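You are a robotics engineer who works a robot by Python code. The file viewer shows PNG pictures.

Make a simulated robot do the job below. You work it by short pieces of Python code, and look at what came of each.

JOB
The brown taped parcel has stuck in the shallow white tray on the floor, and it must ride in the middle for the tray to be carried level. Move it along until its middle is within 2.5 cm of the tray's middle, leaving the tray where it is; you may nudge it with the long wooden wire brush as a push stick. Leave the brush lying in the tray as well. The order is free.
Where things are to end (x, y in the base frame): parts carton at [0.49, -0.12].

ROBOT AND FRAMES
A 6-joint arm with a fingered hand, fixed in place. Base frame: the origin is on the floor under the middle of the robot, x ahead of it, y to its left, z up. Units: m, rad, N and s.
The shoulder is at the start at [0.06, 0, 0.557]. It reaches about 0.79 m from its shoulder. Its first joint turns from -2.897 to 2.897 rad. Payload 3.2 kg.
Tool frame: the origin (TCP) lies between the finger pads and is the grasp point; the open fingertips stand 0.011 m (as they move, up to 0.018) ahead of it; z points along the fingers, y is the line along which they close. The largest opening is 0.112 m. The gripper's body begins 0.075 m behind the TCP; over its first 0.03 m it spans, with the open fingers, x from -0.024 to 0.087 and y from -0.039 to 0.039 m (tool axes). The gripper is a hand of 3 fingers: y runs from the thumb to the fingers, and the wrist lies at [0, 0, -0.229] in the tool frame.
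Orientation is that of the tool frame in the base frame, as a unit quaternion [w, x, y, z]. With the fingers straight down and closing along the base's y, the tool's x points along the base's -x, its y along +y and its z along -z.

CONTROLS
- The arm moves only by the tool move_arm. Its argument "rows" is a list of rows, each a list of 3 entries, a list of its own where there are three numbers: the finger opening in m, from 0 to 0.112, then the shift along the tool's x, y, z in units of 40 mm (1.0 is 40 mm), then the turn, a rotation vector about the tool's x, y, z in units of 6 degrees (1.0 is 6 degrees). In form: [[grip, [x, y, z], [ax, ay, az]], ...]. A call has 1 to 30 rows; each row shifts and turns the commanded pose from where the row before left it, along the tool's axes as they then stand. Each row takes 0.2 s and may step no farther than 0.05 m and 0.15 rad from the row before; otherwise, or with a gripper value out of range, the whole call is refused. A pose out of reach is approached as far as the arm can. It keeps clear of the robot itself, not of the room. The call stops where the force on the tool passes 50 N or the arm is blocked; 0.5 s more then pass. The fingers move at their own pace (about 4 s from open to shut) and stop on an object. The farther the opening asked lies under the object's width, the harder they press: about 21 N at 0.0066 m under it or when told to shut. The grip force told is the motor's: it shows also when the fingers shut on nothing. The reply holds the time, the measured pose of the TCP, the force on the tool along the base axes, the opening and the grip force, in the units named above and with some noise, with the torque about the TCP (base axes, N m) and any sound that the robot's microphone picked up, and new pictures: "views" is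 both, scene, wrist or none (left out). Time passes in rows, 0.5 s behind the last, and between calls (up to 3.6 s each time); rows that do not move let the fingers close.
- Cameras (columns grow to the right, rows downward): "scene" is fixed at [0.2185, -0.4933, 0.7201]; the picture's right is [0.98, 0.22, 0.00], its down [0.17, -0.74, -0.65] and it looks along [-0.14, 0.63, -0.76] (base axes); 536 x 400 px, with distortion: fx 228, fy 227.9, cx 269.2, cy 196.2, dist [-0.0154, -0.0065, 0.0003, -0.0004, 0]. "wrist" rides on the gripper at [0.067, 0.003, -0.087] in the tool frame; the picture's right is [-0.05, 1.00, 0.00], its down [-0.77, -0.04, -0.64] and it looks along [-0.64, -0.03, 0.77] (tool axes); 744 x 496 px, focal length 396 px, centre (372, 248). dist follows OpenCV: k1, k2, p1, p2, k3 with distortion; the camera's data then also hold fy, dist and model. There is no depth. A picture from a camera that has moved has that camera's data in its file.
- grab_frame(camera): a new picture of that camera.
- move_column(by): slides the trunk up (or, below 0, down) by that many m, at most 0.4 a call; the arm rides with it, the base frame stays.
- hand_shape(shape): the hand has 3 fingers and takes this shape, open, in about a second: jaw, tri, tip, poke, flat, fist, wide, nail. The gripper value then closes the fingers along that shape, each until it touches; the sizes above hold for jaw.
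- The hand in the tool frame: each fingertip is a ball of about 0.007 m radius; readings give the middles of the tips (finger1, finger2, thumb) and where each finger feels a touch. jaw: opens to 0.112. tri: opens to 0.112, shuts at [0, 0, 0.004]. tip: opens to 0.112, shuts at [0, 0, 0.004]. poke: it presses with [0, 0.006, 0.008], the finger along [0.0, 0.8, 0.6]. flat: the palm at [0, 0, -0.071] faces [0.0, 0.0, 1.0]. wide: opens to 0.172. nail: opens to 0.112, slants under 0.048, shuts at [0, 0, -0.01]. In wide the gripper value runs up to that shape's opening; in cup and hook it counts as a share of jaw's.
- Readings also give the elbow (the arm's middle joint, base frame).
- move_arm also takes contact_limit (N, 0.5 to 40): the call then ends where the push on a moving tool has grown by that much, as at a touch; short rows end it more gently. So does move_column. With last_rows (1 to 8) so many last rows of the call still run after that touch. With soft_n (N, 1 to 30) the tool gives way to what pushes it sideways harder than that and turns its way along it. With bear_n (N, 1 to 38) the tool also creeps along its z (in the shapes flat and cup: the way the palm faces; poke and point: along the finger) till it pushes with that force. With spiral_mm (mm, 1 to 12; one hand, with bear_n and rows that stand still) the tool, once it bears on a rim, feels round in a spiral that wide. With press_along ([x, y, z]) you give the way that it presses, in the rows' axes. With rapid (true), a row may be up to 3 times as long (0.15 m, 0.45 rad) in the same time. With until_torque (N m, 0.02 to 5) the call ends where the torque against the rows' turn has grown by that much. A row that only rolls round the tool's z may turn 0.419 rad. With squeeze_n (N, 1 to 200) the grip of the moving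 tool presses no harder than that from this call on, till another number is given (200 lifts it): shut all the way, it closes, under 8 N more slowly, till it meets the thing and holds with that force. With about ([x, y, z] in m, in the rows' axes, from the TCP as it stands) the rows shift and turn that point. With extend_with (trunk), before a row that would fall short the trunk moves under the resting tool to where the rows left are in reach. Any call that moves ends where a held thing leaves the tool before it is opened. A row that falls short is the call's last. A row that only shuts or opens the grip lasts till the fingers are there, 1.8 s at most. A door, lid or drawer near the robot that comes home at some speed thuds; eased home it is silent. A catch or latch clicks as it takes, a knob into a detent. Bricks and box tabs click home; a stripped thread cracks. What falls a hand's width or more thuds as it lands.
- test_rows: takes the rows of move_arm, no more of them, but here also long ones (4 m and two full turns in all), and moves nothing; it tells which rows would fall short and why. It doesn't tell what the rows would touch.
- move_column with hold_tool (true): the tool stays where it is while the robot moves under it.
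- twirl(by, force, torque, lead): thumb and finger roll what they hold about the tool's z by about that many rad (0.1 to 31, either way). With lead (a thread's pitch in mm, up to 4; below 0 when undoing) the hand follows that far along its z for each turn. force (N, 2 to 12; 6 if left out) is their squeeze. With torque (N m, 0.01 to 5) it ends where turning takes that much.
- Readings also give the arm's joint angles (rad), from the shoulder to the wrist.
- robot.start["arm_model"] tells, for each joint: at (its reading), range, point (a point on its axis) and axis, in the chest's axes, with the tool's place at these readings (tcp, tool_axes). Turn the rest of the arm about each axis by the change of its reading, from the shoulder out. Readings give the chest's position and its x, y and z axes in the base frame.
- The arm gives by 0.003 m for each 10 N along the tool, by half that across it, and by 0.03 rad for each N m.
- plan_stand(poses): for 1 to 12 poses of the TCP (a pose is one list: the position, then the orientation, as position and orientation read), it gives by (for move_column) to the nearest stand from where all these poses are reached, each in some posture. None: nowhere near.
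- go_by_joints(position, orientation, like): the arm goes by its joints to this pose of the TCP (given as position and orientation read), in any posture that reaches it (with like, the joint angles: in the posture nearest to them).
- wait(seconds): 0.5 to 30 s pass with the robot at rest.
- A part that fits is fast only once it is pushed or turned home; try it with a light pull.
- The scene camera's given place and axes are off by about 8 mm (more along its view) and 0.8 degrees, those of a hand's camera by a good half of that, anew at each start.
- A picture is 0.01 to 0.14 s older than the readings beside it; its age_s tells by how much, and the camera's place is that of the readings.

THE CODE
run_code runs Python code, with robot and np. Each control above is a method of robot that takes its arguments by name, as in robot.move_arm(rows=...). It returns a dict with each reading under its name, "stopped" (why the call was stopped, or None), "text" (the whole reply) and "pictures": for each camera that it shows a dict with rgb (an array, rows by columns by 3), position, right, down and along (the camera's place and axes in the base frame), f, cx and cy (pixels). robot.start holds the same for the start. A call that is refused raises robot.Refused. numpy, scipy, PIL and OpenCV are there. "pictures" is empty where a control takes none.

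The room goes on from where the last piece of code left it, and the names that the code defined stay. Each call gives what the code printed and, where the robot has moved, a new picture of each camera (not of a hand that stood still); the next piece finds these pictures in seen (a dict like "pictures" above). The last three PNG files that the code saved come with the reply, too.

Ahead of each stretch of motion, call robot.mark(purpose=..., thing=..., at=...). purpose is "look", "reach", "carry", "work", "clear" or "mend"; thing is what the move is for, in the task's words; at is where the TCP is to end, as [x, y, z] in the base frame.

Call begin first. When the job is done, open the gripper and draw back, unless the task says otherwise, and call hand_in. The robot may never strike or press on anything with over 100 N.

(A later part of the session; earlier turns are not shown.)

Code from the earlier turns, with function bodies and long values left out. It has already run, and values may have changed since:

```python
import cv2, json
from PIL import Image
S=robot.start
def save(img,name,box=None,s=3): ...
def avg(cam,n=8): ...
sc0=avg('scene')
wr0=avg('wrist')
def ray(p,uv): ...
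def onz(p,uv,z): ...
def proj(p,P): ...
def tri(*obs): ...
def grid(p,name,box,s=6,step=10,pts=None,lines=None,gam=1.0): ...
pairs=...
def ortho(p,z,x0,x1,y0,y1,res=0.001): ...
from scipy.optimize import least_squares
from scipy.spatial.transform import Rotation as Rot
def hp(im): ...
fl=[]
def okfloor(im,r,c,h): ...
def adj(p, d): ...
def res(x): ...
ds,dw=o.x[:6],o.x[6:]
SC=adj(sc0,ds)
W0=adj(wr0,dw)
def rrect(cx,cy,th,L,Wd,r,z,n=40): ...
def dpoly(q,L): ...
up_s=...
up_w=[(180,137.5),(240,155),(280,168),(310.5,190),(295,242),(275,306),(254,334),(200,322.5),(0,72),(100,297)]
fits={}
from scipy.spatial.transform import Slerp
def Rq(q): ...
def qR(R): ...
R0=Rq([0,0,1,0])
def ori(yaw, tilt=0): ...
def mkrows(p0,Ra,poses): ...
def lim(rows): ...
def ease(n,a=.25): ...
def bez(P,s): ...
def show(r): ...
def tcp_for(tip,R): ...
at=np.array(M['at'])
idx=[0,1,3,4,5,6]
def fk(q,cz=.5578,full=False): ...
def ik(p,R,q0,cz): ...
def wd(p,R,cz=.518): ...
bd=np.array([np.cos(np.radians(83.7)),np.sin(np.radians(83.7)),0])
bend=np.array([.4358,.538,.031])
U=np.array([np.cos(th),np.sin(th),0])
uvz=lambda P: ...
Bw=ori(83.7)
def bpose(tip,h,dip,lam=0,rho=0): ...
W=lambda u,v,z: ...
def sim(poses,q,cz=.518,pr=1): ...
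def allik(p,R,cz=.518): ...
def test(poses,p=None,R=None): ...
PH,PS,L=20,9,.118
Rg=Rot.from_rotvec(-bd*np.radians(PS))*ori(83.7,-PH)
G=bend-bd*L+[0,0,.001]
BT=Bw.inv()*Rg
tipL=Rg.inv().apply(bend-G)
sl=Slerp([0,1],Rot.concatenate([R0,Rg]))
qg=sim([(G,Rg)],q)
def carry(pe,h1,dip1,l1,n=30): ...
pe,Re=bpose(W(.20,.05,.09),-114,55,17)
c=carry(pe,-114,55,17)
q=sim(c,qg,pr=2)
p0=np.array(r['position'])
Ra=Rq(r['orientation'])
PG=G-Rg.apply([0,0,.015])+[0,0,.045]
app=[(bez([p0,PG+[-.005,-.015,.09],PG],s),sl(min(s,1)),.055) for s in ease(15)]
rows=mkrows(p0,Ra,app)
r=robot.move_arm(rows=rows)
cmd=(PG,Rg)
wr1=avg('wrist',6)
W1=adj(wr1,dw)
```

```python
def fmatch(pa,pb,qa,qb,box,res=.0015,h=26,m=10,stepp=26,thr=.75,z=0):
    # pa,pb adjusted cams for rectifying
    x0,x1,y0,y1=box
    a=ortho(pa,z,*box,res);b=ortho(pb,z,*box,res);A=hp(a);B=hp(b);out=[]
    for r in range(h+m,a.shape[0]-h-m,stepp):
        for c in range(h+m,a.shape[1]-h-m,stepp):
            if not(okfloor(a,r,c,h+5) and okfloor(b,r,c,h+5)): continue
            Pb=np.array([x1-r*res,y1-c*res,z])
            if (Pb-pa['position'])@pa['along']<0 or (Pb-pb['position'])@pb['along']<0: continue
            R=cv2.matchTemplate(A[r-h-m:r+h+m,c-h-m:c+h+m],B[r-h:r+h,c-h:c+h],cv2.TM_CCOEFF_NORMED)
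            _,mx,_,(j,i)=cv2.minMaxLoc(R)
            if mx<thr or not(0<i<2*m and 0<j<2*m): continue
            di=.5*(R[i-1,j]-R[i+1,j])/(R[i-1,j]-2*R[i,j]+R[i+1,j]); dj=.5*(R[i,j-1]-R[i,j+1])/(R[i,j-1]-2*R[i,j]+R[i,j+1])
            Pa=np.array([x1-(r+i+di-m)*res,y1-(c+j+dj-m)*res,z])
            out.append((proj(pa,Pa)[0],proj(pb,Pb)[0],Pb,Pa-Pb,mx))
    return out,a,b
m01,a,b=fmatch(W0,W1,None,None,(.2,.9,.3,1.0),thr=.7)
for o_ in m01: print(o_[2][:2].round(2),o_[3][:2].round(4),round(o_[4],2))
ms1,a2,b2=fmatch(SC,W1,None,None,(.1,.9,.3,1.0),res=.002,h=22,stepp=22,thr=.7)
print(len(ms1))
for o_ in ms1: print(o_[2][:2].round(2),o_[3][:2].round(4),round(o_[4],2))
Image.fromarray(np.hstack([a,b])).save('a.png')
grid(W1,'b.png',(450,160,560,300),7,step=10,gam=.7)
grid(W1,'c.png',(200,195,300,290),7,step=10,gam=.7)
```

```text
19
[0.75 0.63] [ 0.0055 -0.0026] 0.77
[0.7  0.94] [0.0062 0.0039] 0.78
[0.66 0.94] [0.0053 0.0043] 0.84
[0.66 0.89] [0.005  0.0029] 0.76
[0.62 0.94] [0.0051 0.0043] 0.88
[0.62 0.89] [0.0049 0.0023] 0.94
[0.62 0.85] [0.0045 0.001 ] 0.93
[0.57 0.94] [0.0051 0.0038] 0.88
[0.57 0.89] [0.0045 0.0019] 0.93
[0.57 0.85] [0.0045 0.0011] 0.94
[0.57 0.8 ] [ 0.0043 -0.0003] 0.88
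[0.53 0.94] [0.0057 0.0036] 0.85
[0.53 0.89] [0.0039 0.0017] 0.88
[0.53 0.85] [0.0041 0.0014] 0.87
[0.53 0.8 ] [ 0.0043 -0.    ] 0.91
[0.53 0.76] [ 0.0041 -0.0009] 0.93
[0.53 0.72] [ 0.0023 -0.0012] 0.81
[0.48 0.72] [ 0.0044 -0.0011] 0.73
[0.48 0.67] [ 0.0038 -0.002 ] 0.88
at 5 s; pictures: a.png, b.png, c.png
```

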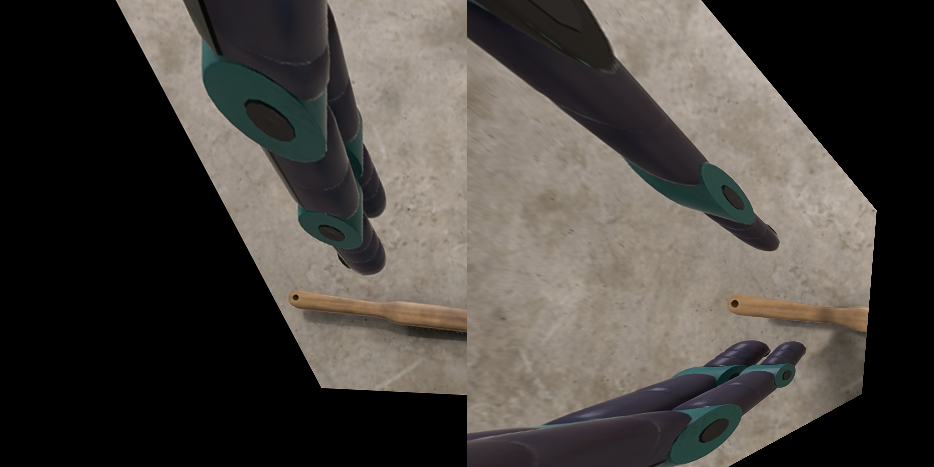

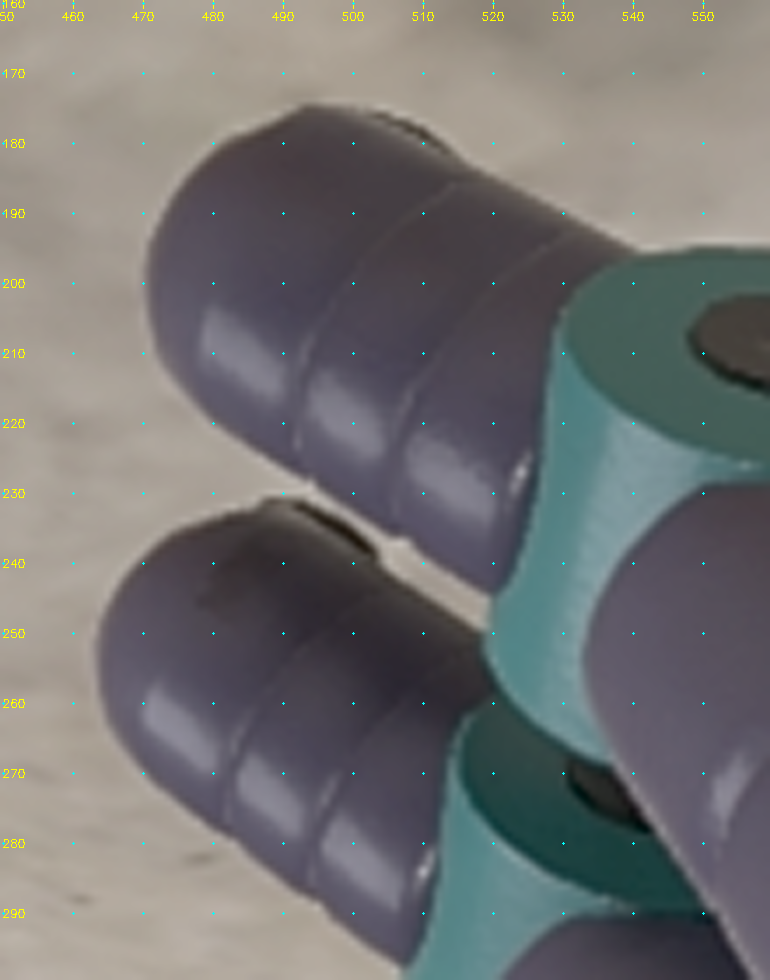

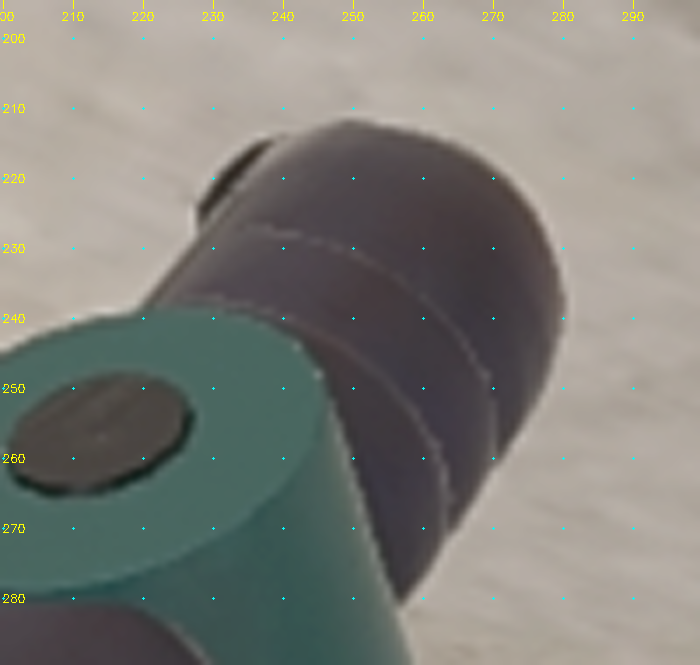

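```python
p1=np.array(r['position']);R1=Rq(r['orientation'])
tipsW=p1+R1.apply([[.0097,.034,.004],[-.0097,.034,.004],[0,-.035,.0034]]);tipsU=np.array([(497.5,201.5),(487.5,255),(254,238)])
print(proj(wr1,tipsW),proj(W1,tipsW))
def tri2(*obs):
    A=np.zeros((3,3));b=np.zeros(3)
    for p,uv in obs:
        o,v=ray(p,uv);M_=np.eye(3)-np.outer(v,v);A+=M_;b+=M_@o
    return np.linalg.solve(A,b)
def res(x):
    s=adj(sc0,x[:6]);w=adj(wr0,x[6:12]+x[12:18]);w1=adj(wr1,x[6:12]+x[18:24]);r=[]
    for u,v in fl: r+=list((proj(s,onz(w,v,0))[0]-u)/0.2)
    for u,v,*_ in ms1: r+=list((proj(s,onz(w1,v,0))[0]-u)/0.2)
    for u,v in pairs.values():
        o1,v1=ray(s,u);o2,v2=ray(w,v);n=np.cross(v1,v2);n/=np.linalg.norm(n)
        r.append((o1-o2)@n/0.001)
    X=x[24:27]
    r+=list((proj(s,X)[0]-(355.7,141))/.4)+list((proj(w,X)[0]-(712.8,139.4))/.4)+list((proj(w1,X)[0]-(391.4,265.1))/.5)
    r+=list(((proj(w1,tipsW)-tipsU)/2.5).ravel())
    r+=list(x[:3]/np.array([.004,.004,.007]))+list(x[3:6]/.008)+list(x[6:9]/np.array([.0025,.0025,.004]))+list(x[9:12]/.0045)
    r+=list(x[12:24]/np.tile([.0004]*3+[.001]*3,2))
    return np.array(r)
o=least_squares(res,np.r_[ds,dw,np.zeros(12),.433,.519,.043],loss='soft_l1',x_scale=.005)
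x=o.x;ds,dw=x[:6],x[6:12];print(x.round(4),np.abs(o.fun).mean(),o.fun[-36:-24].round(1))
SC=adj(sc0,ds);W0=adj(wr0,dw+x[12:18]);W1=adj(wr1,dw+x[18:24])
for k,(u,v) in list(pairs.items())[:5]: print(k,tri((SC,u),(W0,v)))
print('head tip',tri((SC,(349.3,176.3)),(W0,(461,120))))
# axis: plane of the midline in W1, cut by the midline rays of W0
o1,va=ray(W1,(392.8,255));_,vb=ray(W1,(395.0,120));n=np.cross(va,vb);n/=np.linalg.norm(n)
for u,(a_,b_) in [(705,(124,149)),(680,(122.7,146.6)),(640,(120.5,142)),(610,(119,139)),(570,(110,142)),(520,(106,138.5)),(485,(103.7,135.5))]:
    o_,v=ray(W0,(u,(a_+b_)/2));X=o_+v*((o1-o_)@n)/(v@n)
    d=[]
    for e in (a_,b_):
        _,ve=ray(W0,(u,e));ne=np.cross(ve,bd);ne/=np.linalg.norm(ne);d.append((X-o_)@ne)
    print(u,X.round(4),'app width',round(abs(d[0]-d[1]),4),ne.round(2),proj(W1,X).round(0))
```

```text
[[491.24101396 192.4892091 ]
 [481.81666845 248.10025772]
 [245.69514159 232.04322003]] [[493.04032812 195.53278355]
 [483.5185132  251.16925184]
 [246.4499598  235.23722794]]
[-1.800e-03 -1.100e-03 -8.200e-03 -5.100e-03  2.100e-03 -7.400e-03
 -1.400e-03 -1.800e-03 -1.900e-03  9.000e-04 -1.100e-03 -1.500e-03
  2.000e-04  1.000e-04  0.000e+00  4.000e-04  3.000e-04  1.000e-04
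 -2.000e-04 -1.000e-04 -0.000e+00 -4.000e-04 -4.000e-04 -1.000e-04
  4.325e-01  5.213e-01  4.110e-02] 0.3420178261871723 [-0.2 -0.4  0.1  0.7  0.4 -0.2 -0.7 -0.3 -0.6 -0.1 -0.   0.3]
top -x -y (array([ 0.4725, -0.1078,  0.0667]), [0.0001, 0.0001])
top -x +y (array([0.5355, 0.0491, 0.0659]), [0.0006, 0.0006])
top +x +y (array([0.6375, 0.0082, 0.0671]), [0.0001, 0.0001])
bot -x -y (array([ 0.4733, -0.1066,  0.0083]), [0.0004, 0.0004])
lab -x -y (array([ 0.5754, -0.0587,  0.0677]), [0.0003, 0.0003])
head tip (array([0.4041, 0.2668, 0.0312]), [0.0002, 0.0002])
705 [0.4324 0.5182 0.0335] app width 0.0243 [ 0.92 -0.1   0.39] [[393. 251.]]
680 [0.4294 0.4921 0.033 ] app width 0.0232 [ 0.92 -0.1   0.38] [[393. 225.]]
640 [0.4249 0.4515 0.0305] app width 0.0209 [ 0.92 -0.1   0.38] [[394. 168.]]
610 [0.4214 0.4204 0.0298] app width 0.0194 [ 0.92 -0.1   0.38] [[395. 109.]]
570 [0.4167 0.3792 0.0288] app width 0.0309 [ 0.92 -0.1   0.39] [[397. -13.]]
520 [0.4109 0.3278 0.0276] app width 0.0313 [ 0.92 -0.1   0.39] [[ 403. -341.]]
485 [0.4069 0.2921 0.0267] app width 0.0305 [ 0.92 -0.1   0.39] [[  414. -1024.]]
at 5 s; pictures: none, as the robot has not moved
```

```python
G=np.array([.4219,.424,.029])-Rg.apply([0,0,.004]);print(G,wd(G,Rg,.5166))
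robot.mark(purpose="reach",thing="long wooden wire brush",at=[float(v) for v in G])
ps=[(bez([PG,G-Rg.apply([0,0,.02]),G],s),Rg,.055-.019*s) for s in ease(7,.35)]
r=robot.move_arm(rows=mkrows(*cmd,ps),views='wrist');show(r);cmd=(G,Rg)
Image.fromarray(r['pictures']['wrist']['rgb']).save('a.png')
if r['stopped'] is None and np.linalg.norm(np.array(r['position'])-G)<.002 and np.linalg.norm(r['force'])<3:
    wr2=r['pictures']['wrist']
    r=robot.move_arm(rows=[[0,[0,0,0],[0,0,0]]]);show(r)
```

```text
[0.42116542 0.42270471 0.03271249] 0.5449289807618761
stopped None
clock 6.6
position [0.4227, 0.4232, 0.0302]
orientation [0.18, -0.665, 0.723, 0.058]
force [0.7, 0.6, 0.8]
ft_torque [-0.01, 0.02, -0.03]
width 0.0353
finger_force 0.0
fingertips [[0.0101, 0.0252, 0.0055], [-0.0096, 0.0253, 0.0055], [0.0001, -0.0261, 0.0043]]
joint angles [-0.827, 1.765, 0.0, 0.7, 0.182, 0.365, -2.567]
joints allow a turn about the tool's z of [5.585, -0.349]
at 7 s; pictures: scene, wrist, a.png
```

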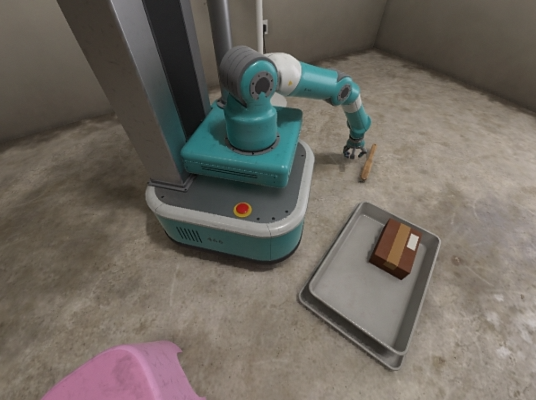

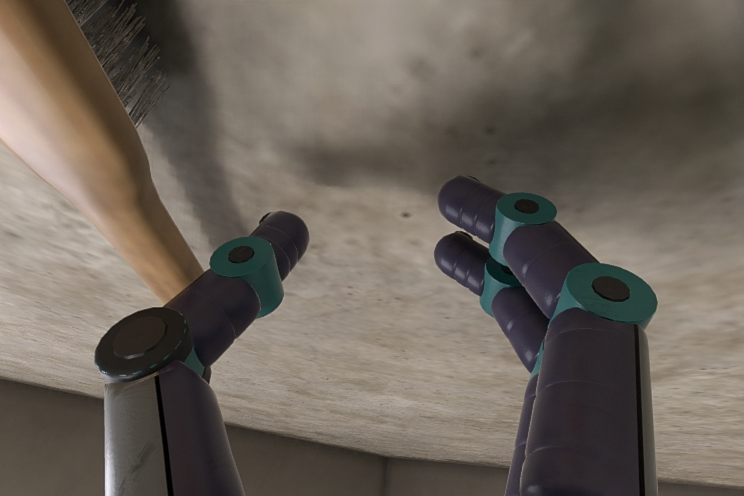

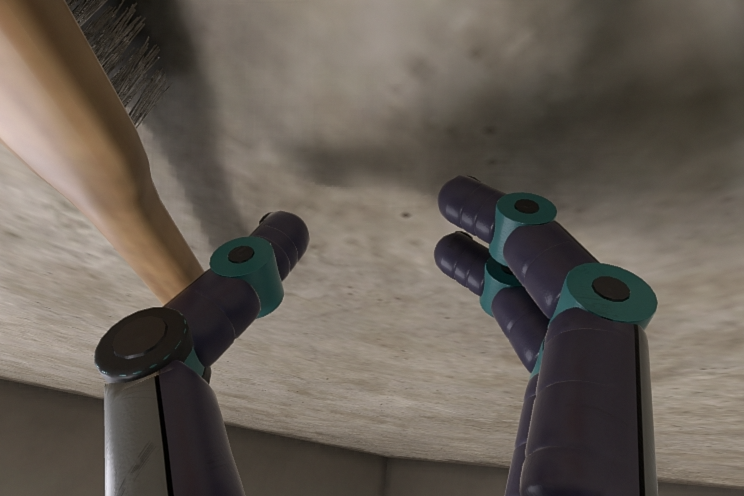

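```python
print(r['text'])
g=robot.grab_frame(camera='wrist');print(g['text'])
wr3=avg('wrist',6);W3=adj(wr3,dw);sc3=avg('scene',8);S3=adj(sc3,ds)
print(wr3['position'],r['pictures']['wrist']['position'])
grid(S3,'a.png',(335,125,390,190),16,step=5)
grid(W3,'b.png',(0,0,300,340),3,step=20,gam=.8)
```

```text
clock: 6.6
position: [0.4227, 0.4232, 0.0302]
orientation: [0.18, -0.665, 0.723, 0.058]
force: [0.7, 0.6, 0.8]
ft_torque: [-0.01, 0.02, -0.03]
width: 0.0353
finger_force: 0.0
shape: jaw
fingertips: [[0.0101, 0.0252, 0.0055], [-0.0096, 0.0253, 0.0055], [0.0001, -0.0261, 0.0043]]
joint angles: [-0.827, 1.765, 0.0, 0.7, 0.182, 0.365, -2.567]
elbow: [0.252, 0.2083, 0.4265]
joints allow a turn about the tool's z of: [5.585, -0.349]
trunk travel left (down, up): [0.0, 0.59]
chest position: [0.0005, -0.0009, 0.5166]
chest axes: [[1.0, 0.0, 0.0], [0.0, 1.0, -0.0001], [0.0, 0.0001, 1.0]]
taken
[0.3998 0.3313 0.0901] [0.3998 0.3313 0.0901]
at 7 s; pictures: a.png, b.png
```

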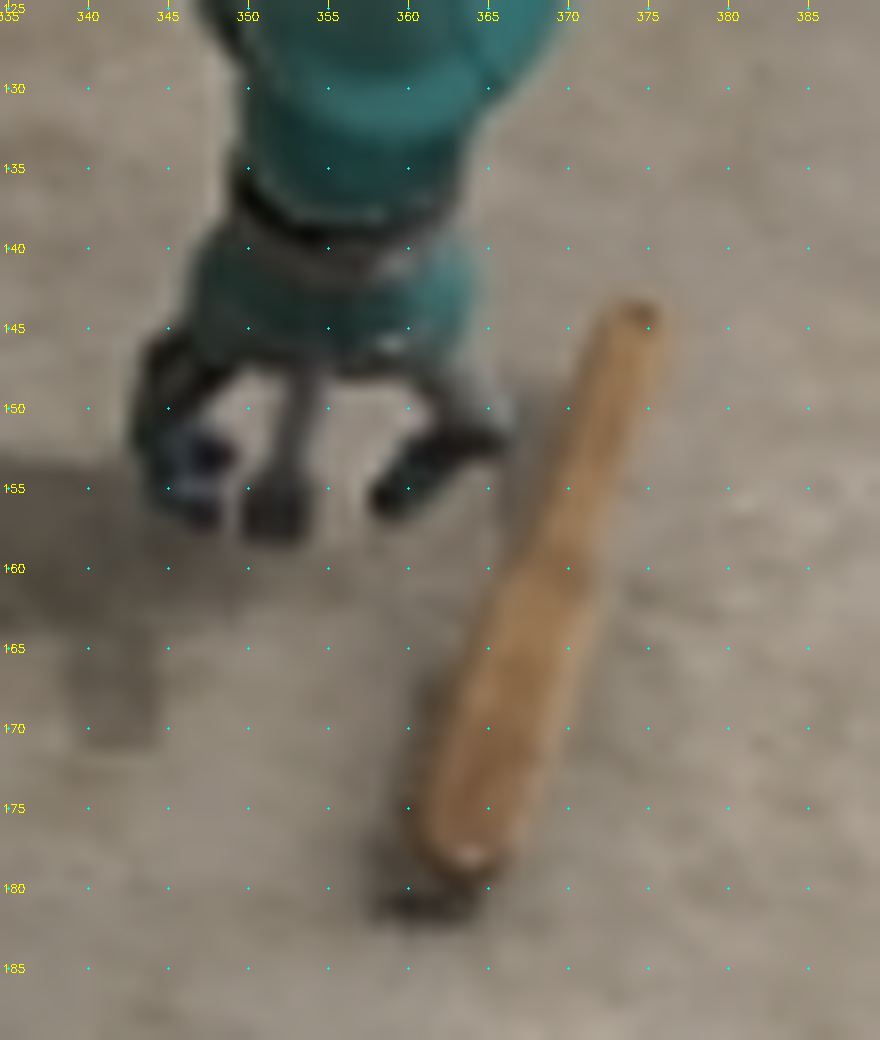

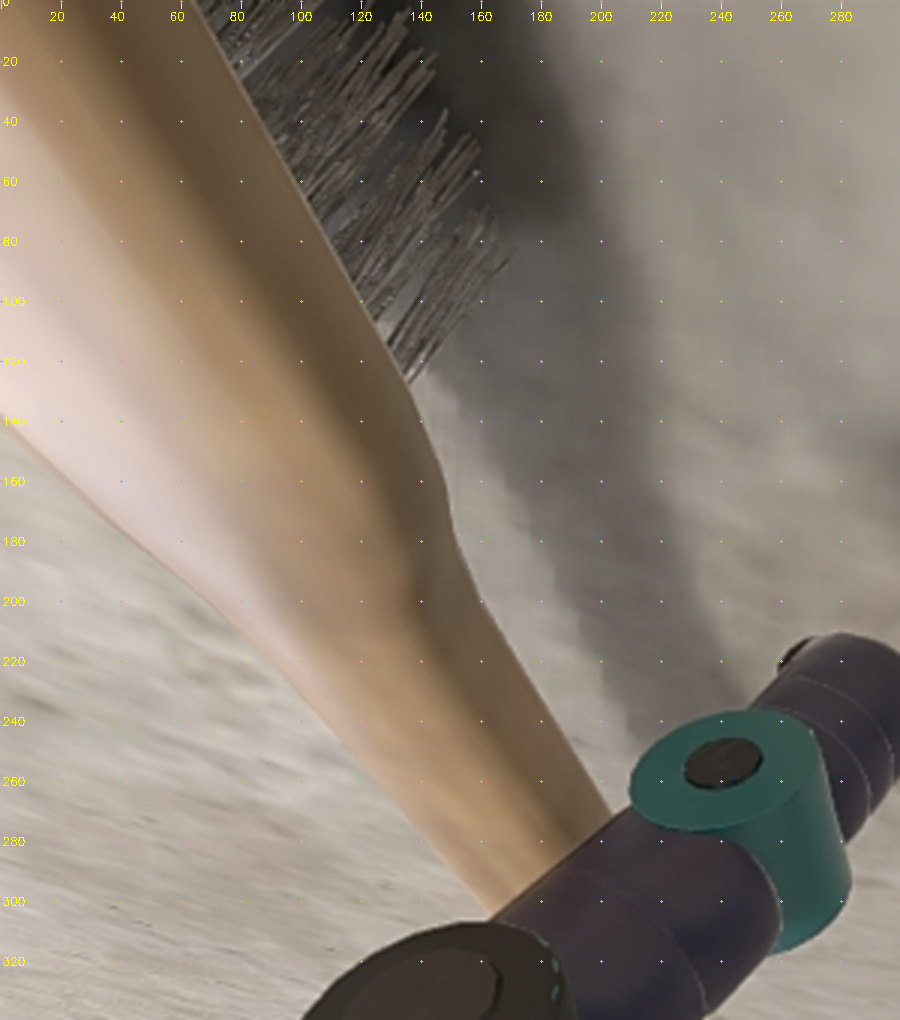

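```python
h0=onz(SC,(355.7,141),.0411);t0=onz(SC,(349.3,176.3),.0312)
h1=onz(S3,(374.6,144.1),.0411);t1=onz(S3,(363.5,178.4),.0312)
print(h0,t0,np.linalg.norm(h0-t0));print(h1,t1,np.linalg.norm(h1-t1))
d=h1-t1;hd=np.degrees(np.arctan2(d[1],d[0]));print(hd,np.degrees(np.arctan2(*(h0-t0)[[1,0]])))
for a_,b_,z in [((160,200),(112,240),.030),((195,260),(155,294),.0315),((100,63),(0,142),.0288)]:
    _,va=ray(W3,a_);o_,vb=ray(W3,b_);v=va+vb;X=o_+v*(z-o_[2])/v[2];print(X.round(4),np.cross(d[:2]/np.linalg.norm(d[:2]),(X-h1)[:2]).round(4))
bd=np.array([np.cos(np.radians(hd)),np.sin(np.radians(hd)),0]);bend=h1+bd*.012;bend[2]=.029
CZ=.5166
for L_ in (.11,.15,.16,.17):
    for psi in (0,5,10,15,20):
        row=[]
        for ph in (10,15,20,25,30):
            R_=Rot.from_rotvec(-bd*np.radians(psi))*ori(hd,-ph);row.append(round(float(wd(bend-bd*L_-R_.apply([0,0,.004]),R_,CZ)),3))
        print(L_,psi,row)
```

```text
[0.43282359 0.52011301 0.0411    ] [0.40394099 0.26663704 0.0312    ] 0.25530820920665376
[0.52417052 0.51652885 0.0411    ] [0.46405196 0.26777876 0.0312    ] 0.256103220462151
76.41314719557137 83.49940559148499
[0.4998 0.418  0.03  ] 0.0006
[0.5099 0.456  0.0315] -0.0003
[0.4886 0.3743 0.0288] 0.0011
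0.11 0 [0.632, 0.619, 0.607, 0.598, 0.59]
0.11 5 [0.622, 0.609, 0.598, 0.588, 0.58]
0.11 10 [0.613, 0.6, 0.589, 0.58, 0.572]
0.11 15 [0.606, 0.593, 0.582, 0.573, 0.566]
0.11 20 [0.6, 0.588, 0.576, 0.567, 0.56]
0.15 0 [0.602, 0.59, 0.579, 0.571, 0.564]
0.15 5 [0.592, 0.58, 0.569, 0.561, 0.554]
0.15 10 [0.583, 0.571, 0.56, 0.552, 0.545]
0.15 15 [0.575, 0.563, 0.553, 0.545, 0.538]
0.15 20 [0.57, 0.557, 0.547, 0.539, 0.533]
0.16 0 [0.595, 0.583, 0.573, 0.564, 0.557]
0.16 5 [0.585, 0.573, 0.562, 0.554, 0.548]
0.16 10 [0.575, 0.563, 0.553, 0.545, 0.539]
0.16 15 [0.568, 0.556, 0.546, 0.538, 0.532]
0.16 20 [0.562, 0.55, 0.54, 0.532, 0.526]
0.17 0 [0.588, 0.576, 0.566, 0.558, 0.551]
0.17 5 [0.577, 0.566, 0.556, 0.547, 0.541]
0.17 10 [0.568, 0.556, 0.546, 0.538, 0.533]
0.17 15 [0.561, 0.549, 0.539, 0.531, 0.525]
0.17 20 [0.554, 0.543, 0.533, 0.525, 0.52]
at 7 s; pictures: none, as the robot has not moved
```

```python
qn=np.array(r['joint angles']);print('fk now',fk(qn,CZ)[0].round(4),'read',r['position'],'cmd',G.round(4),'cam if at cmd',(G+Rg.apply([.0679,.0022,-.0875])).round(4))
print('fk pre',fk(np.array([-0.822, 1.501, 0.0, 1.068, 0.346, 0.251, -2.684]),CZ)[0].round(4),PG.round(4))
print(robot.test_rows(rows=[[.036,[0,0,0],[0,0,0]]])['text'], (G+Rg.apply(r['fingertips'])).round(4))
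# refit tray with refined cameras
def rr(x):
    P=rrect(*x);a=proj(SC,P);b=proj(W0,P)
    return [dpoly(np.array(q),a) for q in up_s]+[dpoly(np.array(q),b)/2 for q in up_w]
fits['up']=least_squares(rr,fits['up'],x_scale=.01,loss='soft_l1').x;print(fits['up'].round(4))
tc=fits['up'][:2];th=fits['up'][2];U=np.array([np.cos(th),np.sin(th),0]);V=np.array([np.sin(th),-np.cos(th),0]);TC=np.r_[tc,0]
for L_,ph,ps in [(.17,20,10),(.175,22,6),(.185,15,8),(.2,10,8),(.16,22,12)]:
    Rg2=Rot.from_rotvec(-bd*np.radians(ps))*ori(hd,-ph);G2=bend-bd*L_-Rg2.apply([0,0,.004])
    BT=ori(hd).inv()*Rg2; tipL=Rg2.inv().apply(bend+[0,0,.0045]-G2)
    print(L_,ph,ps,wd(G2,Rg2,CZ).round(3),ik(G2,Rg2,qn,CZ)[0][idx].round(2))
    for h in (-112,-120):
      for dip in (40,50,60):
        print('   ',h,dip,[round(float(wd(*bpose(W(.186,.045,.056),h,dip,l,rho),CZ)),3) for l,rho in ((0,0),(15,0),(20,0),(0,20),(0,30),(10,10),(10,20),(0,-20),(0,-30),(10,-10),(10,-20))])
```

```text
fk now [0.4226 0.4225 0.0316] read [0.4227, 0.4232, 0.0302] cmd [0.4212 0.4227 0.0327] cam if at cmd [0.3995 0.3308 0.0906]
fk pre [0.4203 0.4166 0.0901] [0.4201 0.4159 0.0909]
every row is in reach
fingertips at the last pose, as now bent (base frame): [[0.397, 0.418, 0.02], [0.398, 0.437, 0.027], [0.448, 0.422, 0.033]] [[0.3969 0.4177 0.0203]
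 [0.3978 0.4363 0.0269]
 [0.4476 0.4212 0.0328]]
[ 0.4881 -0.1279  1.1412  0.417   0.2753  0.0243  0.0626]
0.17 20 10 0.546 [-0.67  1.77  0.7   0.18  0.36 -2.6 ]
    -112 40 [0.621, 0.552, 0.532, 0.694, 0.73, 0.608, 0.645, 0.558, 0.534, 0.543, 0.518]
    -112 50 [0.596, 0.523, 0.501, 0.671, 0.707, 0.582, 0.619, 0.53, 0.504, 0.514, 0.487]
    -112 60 [0.579, 0.503, 0.48, 0.653, 0.689, 0.563, 0.6, 0.51, 0.482, 0.494, 0.465]
    -120 40 [0.625, 0.555, 0.534, 0.695, 0.731, 0.61, 0.645, 0.567, 0.546, 0.549, 0.526]
    -120 50 [0.594, 0.52, 0.498, 0.667, 0.704, 0.578, 0.614, 0.533, 0.51, 0.514, 0.489]
    -120 60 [0.57, 0.494, 0.472, 0.643, 0.68, 0.553, 0.59, 0.505, 0.481, 0.487, 0.461]
0.175 22 6 0.547 [-0.63  1.77  0.69  0.39  0.42 -2.84]
    -112 40 [0.611, 0.543, 0.524, 0.681, 0.717, 0.597, 0.632, 0.552, 0.531, 0.536, 0.514]
    -112 50 [0.584, 0.511, 0.489, 0.656, 0.693, 0.568, 0.604, 0.522, 0.499, 0.504, 0.48]
    -112 60 [0.564, 0.488, 0.465, 0.637, 0.674, 0.546, 0.583, 0.499, 0.474, 0.481, 0.455]
    -120 40 [0.617, 0.548, 0.527, 0.684, 0.719, 0.6, 0.634, 0.564, 0.547, 0.544, 0.525]
    -120 50 [0.583, 0.51, 0.488, 0.653, 0.69, 0.565, 0.6, 0.527, 0.508, 0.506, 0.485]
    -120 60 [0.557, 0.481, 0.459, 0.628, 0.665, 0.538, 0.574, 0.497, 0.475, 0.476, 0.453]
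0.185 15 8 0.549 [-0.66  1.77  0.65  0.    0.51 -2.5 ]
    -112 40 [0.611, 0.542, 0.522, 0.685, 0.723, 0.599, 0.636, 0.547, 0.523, 0.533, 0.508]
    -112 50 [0.587, 0.513, 0.491, 0.663, 0.701, 0.573, 0.611, 0.52, 0.494, 0.504, 0.477]
    -112 60 [0.57, 0.495, 0.472, 0.647, 0.684, 0.555, 0.593, 0.501, 0.473, 0.485, 0.457]
    -120 40 [0.614, 0.544, 0.523, 0.686, 0.723, 0.6, 0.636, 0.556, 0.536, 0.538, 0.516]
    -120 50 [0.584, 0.51, 0.488, 0.658, 0.696, 0.568, 0.605, 0.522, 0.5, 0.504, 0.48]
    -120 60 [0.56, 0.486, 0.464, 0.636, 0.674, 0.545, 0.582, 0.496, 0.471, 0.478, 0.452]
0.2 10 8 0.55 [-0.67  1.77  0.63 -0.16  0.6  -2.4 ]
    -112 40 [0.609, 0.539, 0.519, 0.685, 0.723, 0.597, 0.635, 0.543, 0.519, 0.529, 0.503]
    -112 50 [0.585, 0.511, 0.489, 0.663, 0.702, 0.572, 0.61, 0.517, 0.49, 0.502, 0.474]
    -112 60 [0.57, 0.494, 0.472, 0.647, 0.686, 0.555, 0.594, 0.499, 0.47, 0.484, 0.455]
    -120 40 [0.611, 0.541, 0.52, 0.685, 0.723, 0.597, 0.634, 0.552, 0.531, 0.534, 0.511]
    -120 50 [0.582, 0.508, 0.486, 0.657, 0.696, 0.566, 0.604, 0.518, 0.496, 0.5, 0.476]
    -120 60 [0.559, 0.485, 0.463, 0.636, 0.675, 0.544, 0.582, 0.493, 0.468, 0.476, 0.45]
0.16 22 12 0.547 [-0.68  1.78  0.69  0.22  0.29 -2.6 ]
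    -112 40 [0.629, 0.56, 0.54, 0.7, 0.736, 0.616, 0.652, 0.565, 0.54, 0.551, 0.524]
    -112 50 [0.604, 0.531, 0.509, 0.678, 0.714, 0.59, 0.626, 0.538, 0.511, 0.522, 0.494]
    -112 60 [0.587, 0.511, 0.488, 0.66, 0.696, 0.571, 0.607, 0.518, 0.49, 0.502, 0.473]
    -120 40 [0.632, 0.562, 0.541, 0.702, 0.737, 0.617, 0.652, 0.573, 0.551, 0.555, 0.532]
    -120 50 [0.602, 0.528, 0.506, 0.674, 0.71, 0.586, 0.622, 0.54, 0.516, 0.521, 0.496]
    -120 60 [0.578, 0.503, 0.48, 0.651, 0.687, 0.561, 0.598, 0.513, 0.488, 0.495, 0.468]
at 7 s; pictures: scene, wrist
```

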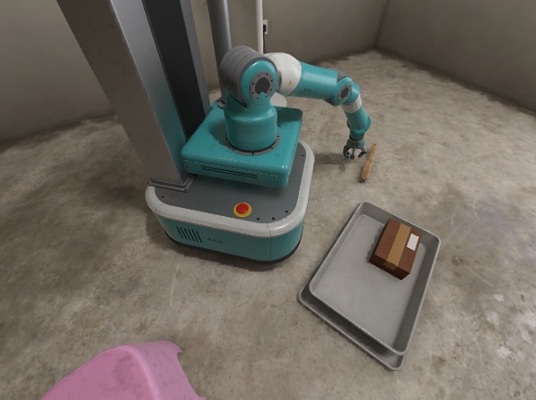

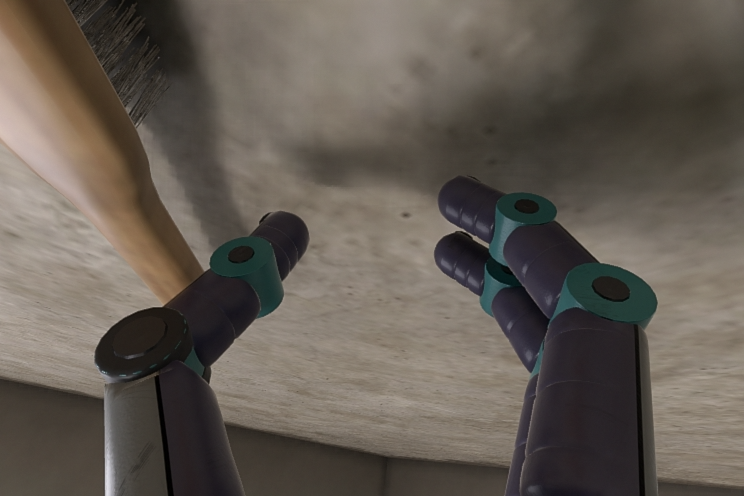

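```python
L,PH,PS=.172,20,9
Rg2=Rot.from_rotvec(-bd*np.radians(PS))*ori(hd,-PH);G2=bend-bd*L-Rg2.apply([0,0,.005])
PG2=G2-Rg2.apply([0,0,.012])+[0,0,.025]
robot.mark(purpose="mend",thing="long wooden wire brush",at=[float(v) for v in G2])
sl=Slerp([0,1],Rot.concatenate([Rg,Rg2]))
ps=[(bez([G,G+[-.003,-.008,.055],PG2+[-.008,.004,.03],PG2],s),sl(min(s,1)),.036+.022*s) for s in ease(9,.3)]
sim(ps,qn,CZ,2)
r=robot.move_arm(rows=mkrows(*cmd,ps));show(r);cmd=(PG2,Rg2);print(PG2)
wr4=avg('wrist',4);W4=adj(wr4,dw);S4=adj(avg('scene',6),ds)
axis=lambda Ls:np.array([bend-bd*l+[0,0,np.interp(l,[0,.02,.11,.16,.25],[.005,.0045,.001,0,-.002])] for l in Ls])
sd=np.array([bd[1],-bd[0],0])
A_=axis(np.linspace(0,.22,12))
grid(W4,'a.png',(200,0,560,330),3,step=20,lines=[proj(W4,A_),proj(W4,A_+sd*.016),proj(W4,A_-sd*.016)],pts=list(proj(W4,[h1,axis([L])[0]])))
grid(S4,'b.png',(335,125,390,190),12,step=5,pts=proj(S4,[h1,t1]))
```

```text
0 [0.421 0.422 0.037] [-0.83  1.73  0.76  0.21  0.33 -2.58] 0.0 dq 0.06
2 [0.429 0.408 0.067] [-0.8   1.58  0.98  0.31  0.26 -2.64] 0.0 dq 0.11
4 [0.455 0.381 0.085] [-0.73  1.51  1.06  0.39  0.25 -2.74] 0.0 dq 0.05
6 [0.478 0.359 0.079] [-0.67  1.55  1.01  0.37  0.28 -2.76] 0.0 dq 0.04
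8 [0.483 0.356 0.07 ] [-0.66  1.58  0.96  0.34  0.29 -2.73] 0.0 dq 0.01
stopped None
clock 8.6
position [0.4829, 0.3559, 0.0686]
orientation [0.182, -0.617, 0.764, 0.047]
force [0.5, -0.1, -1.0]
ft_torque [-0.01, -0.01, 0.02]
width 0.0578
finger_force 0.1
fingertips [[0.0094, 0.0364, 0.0051], [-0.0095, 0.0361, 0.0048], [-0.0001, -0.0354, 0.0038]]
joint angles [-0.66, 1.593, 0.0, 0.941, 0.325, 0.302, -2.717]
joints allow a turn about the tool's z of [5.76, -0.349]
[0.4827885  0.35594189 0.0697781 ]
at 9 s; pictures: scene, wrist, a.png, b.png
```

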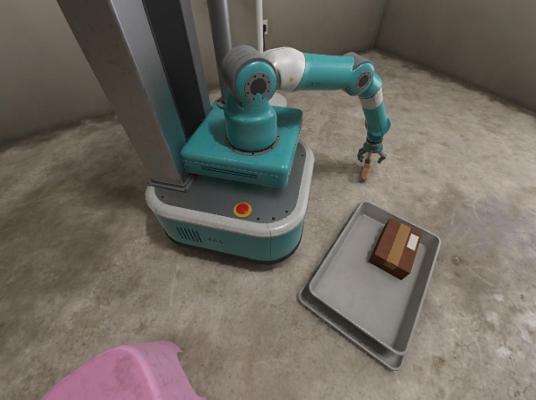

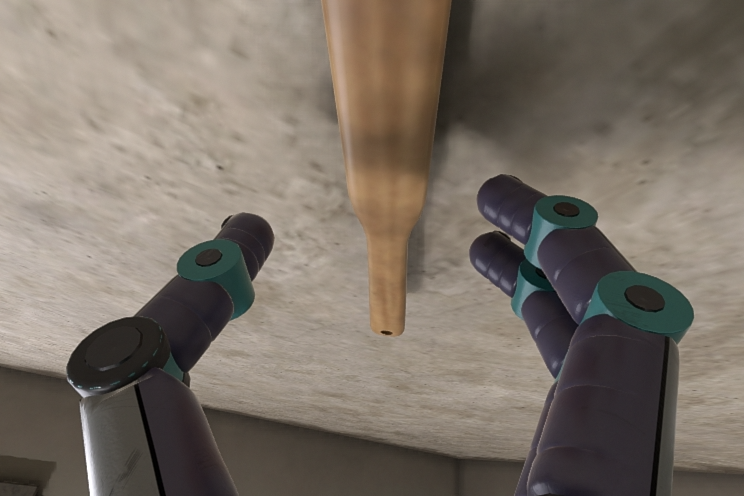

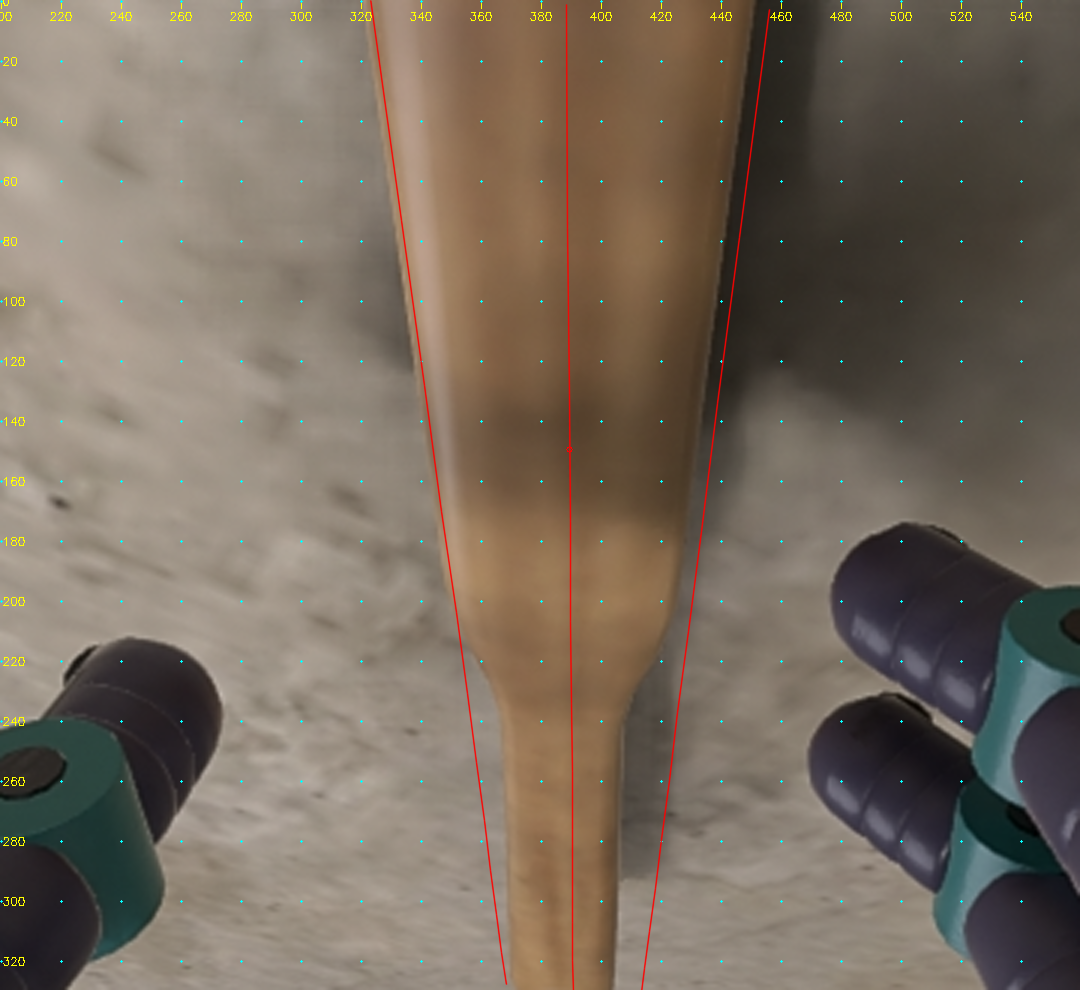

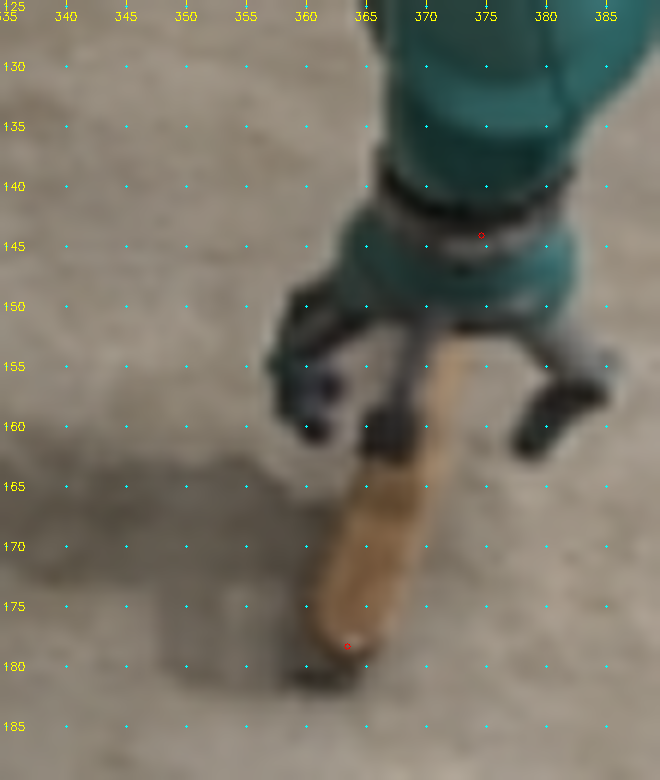

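```python
C0=bend-bd*L
lines=[]
for p,a_,b_ in [(W3,(65,0),(135.5,128)),(W3,(0,142),(68,200)),(W4,(321.3,0),(345,180)),(W4,(451.3,0),(427,180))]:
    o_,va=ray(p,a_);_,vb=ray(p,b_);n=np.cross(va,vb);n/=np.linalg.norm(n)
    if n@(o_-C0)<0:n=-n
    lines.append((n@sd,n[2],n@(o_-C0)));print(np.round(lines[-1],4),round(n@bd,3))
for e in (2.5,3,4,6):
    qq=e/(e-1)
    f=lambda x:[ny*x[0]+nz*x[1]+(abs(ny*x[2])**qq+abs(nz*x[3])**qq)**(1/qq)-d for ny,nz,d in lines]
    print(e,least_squares(f,[0,0,.016,.008],x_scale=.001,gtol=1e-15).x.round(4))
print(tri((W4,(386.5,332.3)),(S3,(374.6,144.1))),h1)
```

```text
[-0.735  -0.6778  0.0136] 0.018
[0.4784 0.8754 0.0134] 0.069
[0.9626 0.2705 0.0163] -0.018
[-0.9993  0.0349  0.0141] 0.015
2.5 [ 0.0012 -0.0001  0.0152  0.011 ]
3 [0.001  0.0001 0.0151 0.0101]
4 [0.0009 0.0004 0.0149 0.0089]
6 [0.0008 0.0006 0.0148 0.0079]
(array([0.5263, 0.5203, 0.0384]), [0.001, 0.001]) [0.52417052 0.51652885 0.0411    ]
at 9 s; pictures: none, as the robot has not moved
```

```python
G2=bend-bd*L+sd*.001+[0,0,.001]-Rg2.apply([0,0,.0045]);print(G2,wd(G2,Rg2,CZ))
robot.mark(purpose="reach",thing="long wooden wire brush",at=[float(v) for v in G2])
ps=[(bez([PG2,G2-Rg2.apply([0,0,.012]),G2],s),Rg2,.058-.012*s) for s in ease(5,.35)]
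r=robot.move_arm(rows=mkrows(*cmd,ps),views='wrist');show(r);cmd=(G2,Rg2)
wr5=r['pictures']['wrist'];Image.fromarray(wr5['rgb']).save('a.png')
px=wr5['rgb'][150:250,360:390].reshape(-1,3).mean(0);print(px)
if r['stopped'] is None and px[0]>1.5*px[2] and np.linalg.norm(r['force'])<4:
    r=robot.move_arm(rows=[[0,[0,0,0],[0,0,0]]]);show(r)
```

```text
[0.48655094 0.35943092 0.03417656] 0.5464313382915971
stopped None
clock 10.1
position [0.4888, 0.359, 0.0332]
orientation [0.182, -0.617, 0.764, 0.047]
force [0.2, -0.5, -0.7]
ft_torque [-0.01, 0.0, 0.0]
width 0.0458
finger_force 0.2
fingertips [[0.0099, 0.0288, 0.004], [-0.0103, 0.0295, 0.0036], [0.0007, -0.031, 0.0027]]
joint angles [-0.656, 1.78, 0.0, 0.654, 0.192, 0.412, -2.637]
joints allow a turn about the tool's z of [5.585, -0.349]
[89.901      68.67666667 48.54633333]
stopped None
clock 11.8
position [0.4889, 0.3592, 0.0333]
orientation [0.183, -0.617, 0.764, 0.047]
force [0.8, 0.2, 0.1]
ft_torque [0.06, -0.03, 0.01]
width 0.0267
finger_force 21.0
fingertips [[0.0103, 0.0193, 0.0033], [-0.0104, 0.019, 0.0038], [0.0, -0.0195, 0.0038]]
joint angles [-0.656, 1.78, 0.0, 0.654, 0.195, 0.408, -2.639]
mean force [-0.11, -0.05, 0.04]
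touch [[0.0092, 0.0159, 0.0014], [-0.0096, 0.0149, 0.005], [0.0, -0.0149, 0.0015]]
joints allow a turn about the tool's z of [5.585, -0.349]
at 12 s; pictures: scene, wrist, a.png
```

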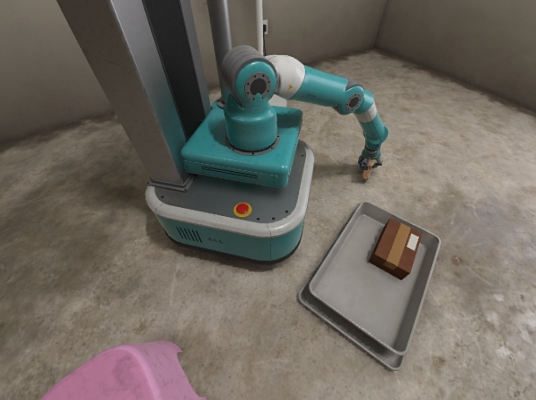

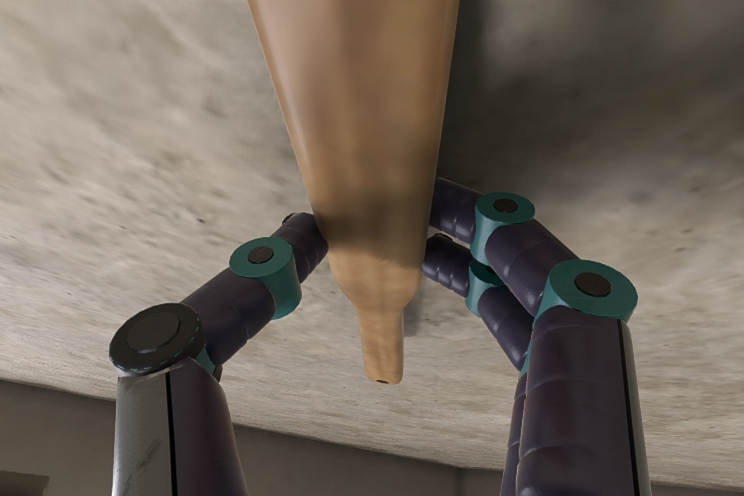

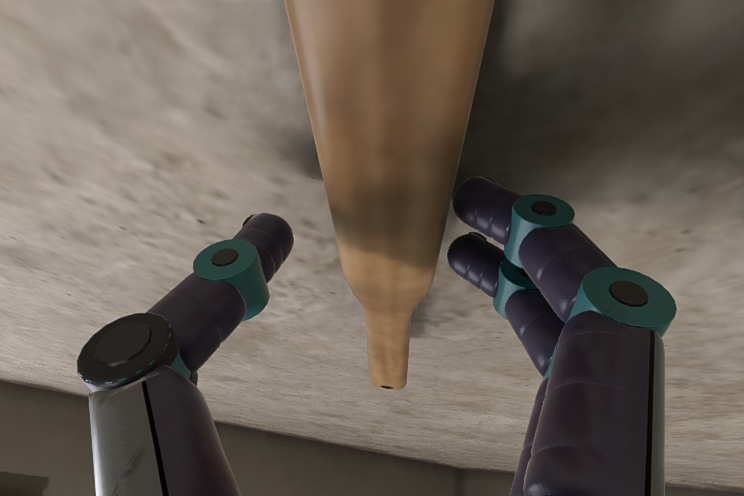

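```python
wr6=avg('wrist',4)
# camera in the tool frame
ct=dict(wr0);ct['position']=R0.inv().apply(wr0['position']-np.array([.3163,.184,.3335]))
print(ct['position'],Rg2.inv().apply(wr6['position']-G2),Rg2.inv().apply(wr4['position']-PG2),Rg.inv().apply(wr1['position']-PG),Rg.inv().apply(wr3['position']-G))
print('vs read',R0.inv().apply(wr0['position']-S['position']),Rg2.inv().apply(wr6['position']-r['position']),Rg2.inv().apply(wr4['position']-[0.4829, 0.3559, 0.0686]),Rg.inv().apply(wr1['position']-p1),Rg.inv().apply(wr3['position']-[0.4227, 0.4232, 0.0302]))
for k in ('right','down','along'): ct[k]=R0.inv().apply(wr0[k])
grid(wr5,'a.png',(355,355,420,400),14,step=5);grid(wr6,'b.png',(350,350,415,395),14,step=5)
```

```text
[ 0.0676  0.0023 -0.0872] [ 6.72624819e-02  7.23114926e-05 -8.61487223e-02] [ 0.06587463  0.00203392 -0.08564932] [ 0.06725214  0.00445441 -0.08748122] [ 0.06759114  0.00209081 -0.08678533]
vs read [ 0.0679  0.0022 -0.0875] [ 0.06714894  0.00224398 -0.08741787] [ 0.06545668  0.00196639 -0.08675515] [ 0.06728462  0.0044898  -0.08784578] [ 0.06728455  0.00315062 -0.08955944]
at 12 s; pictures: a.png, b.png
```

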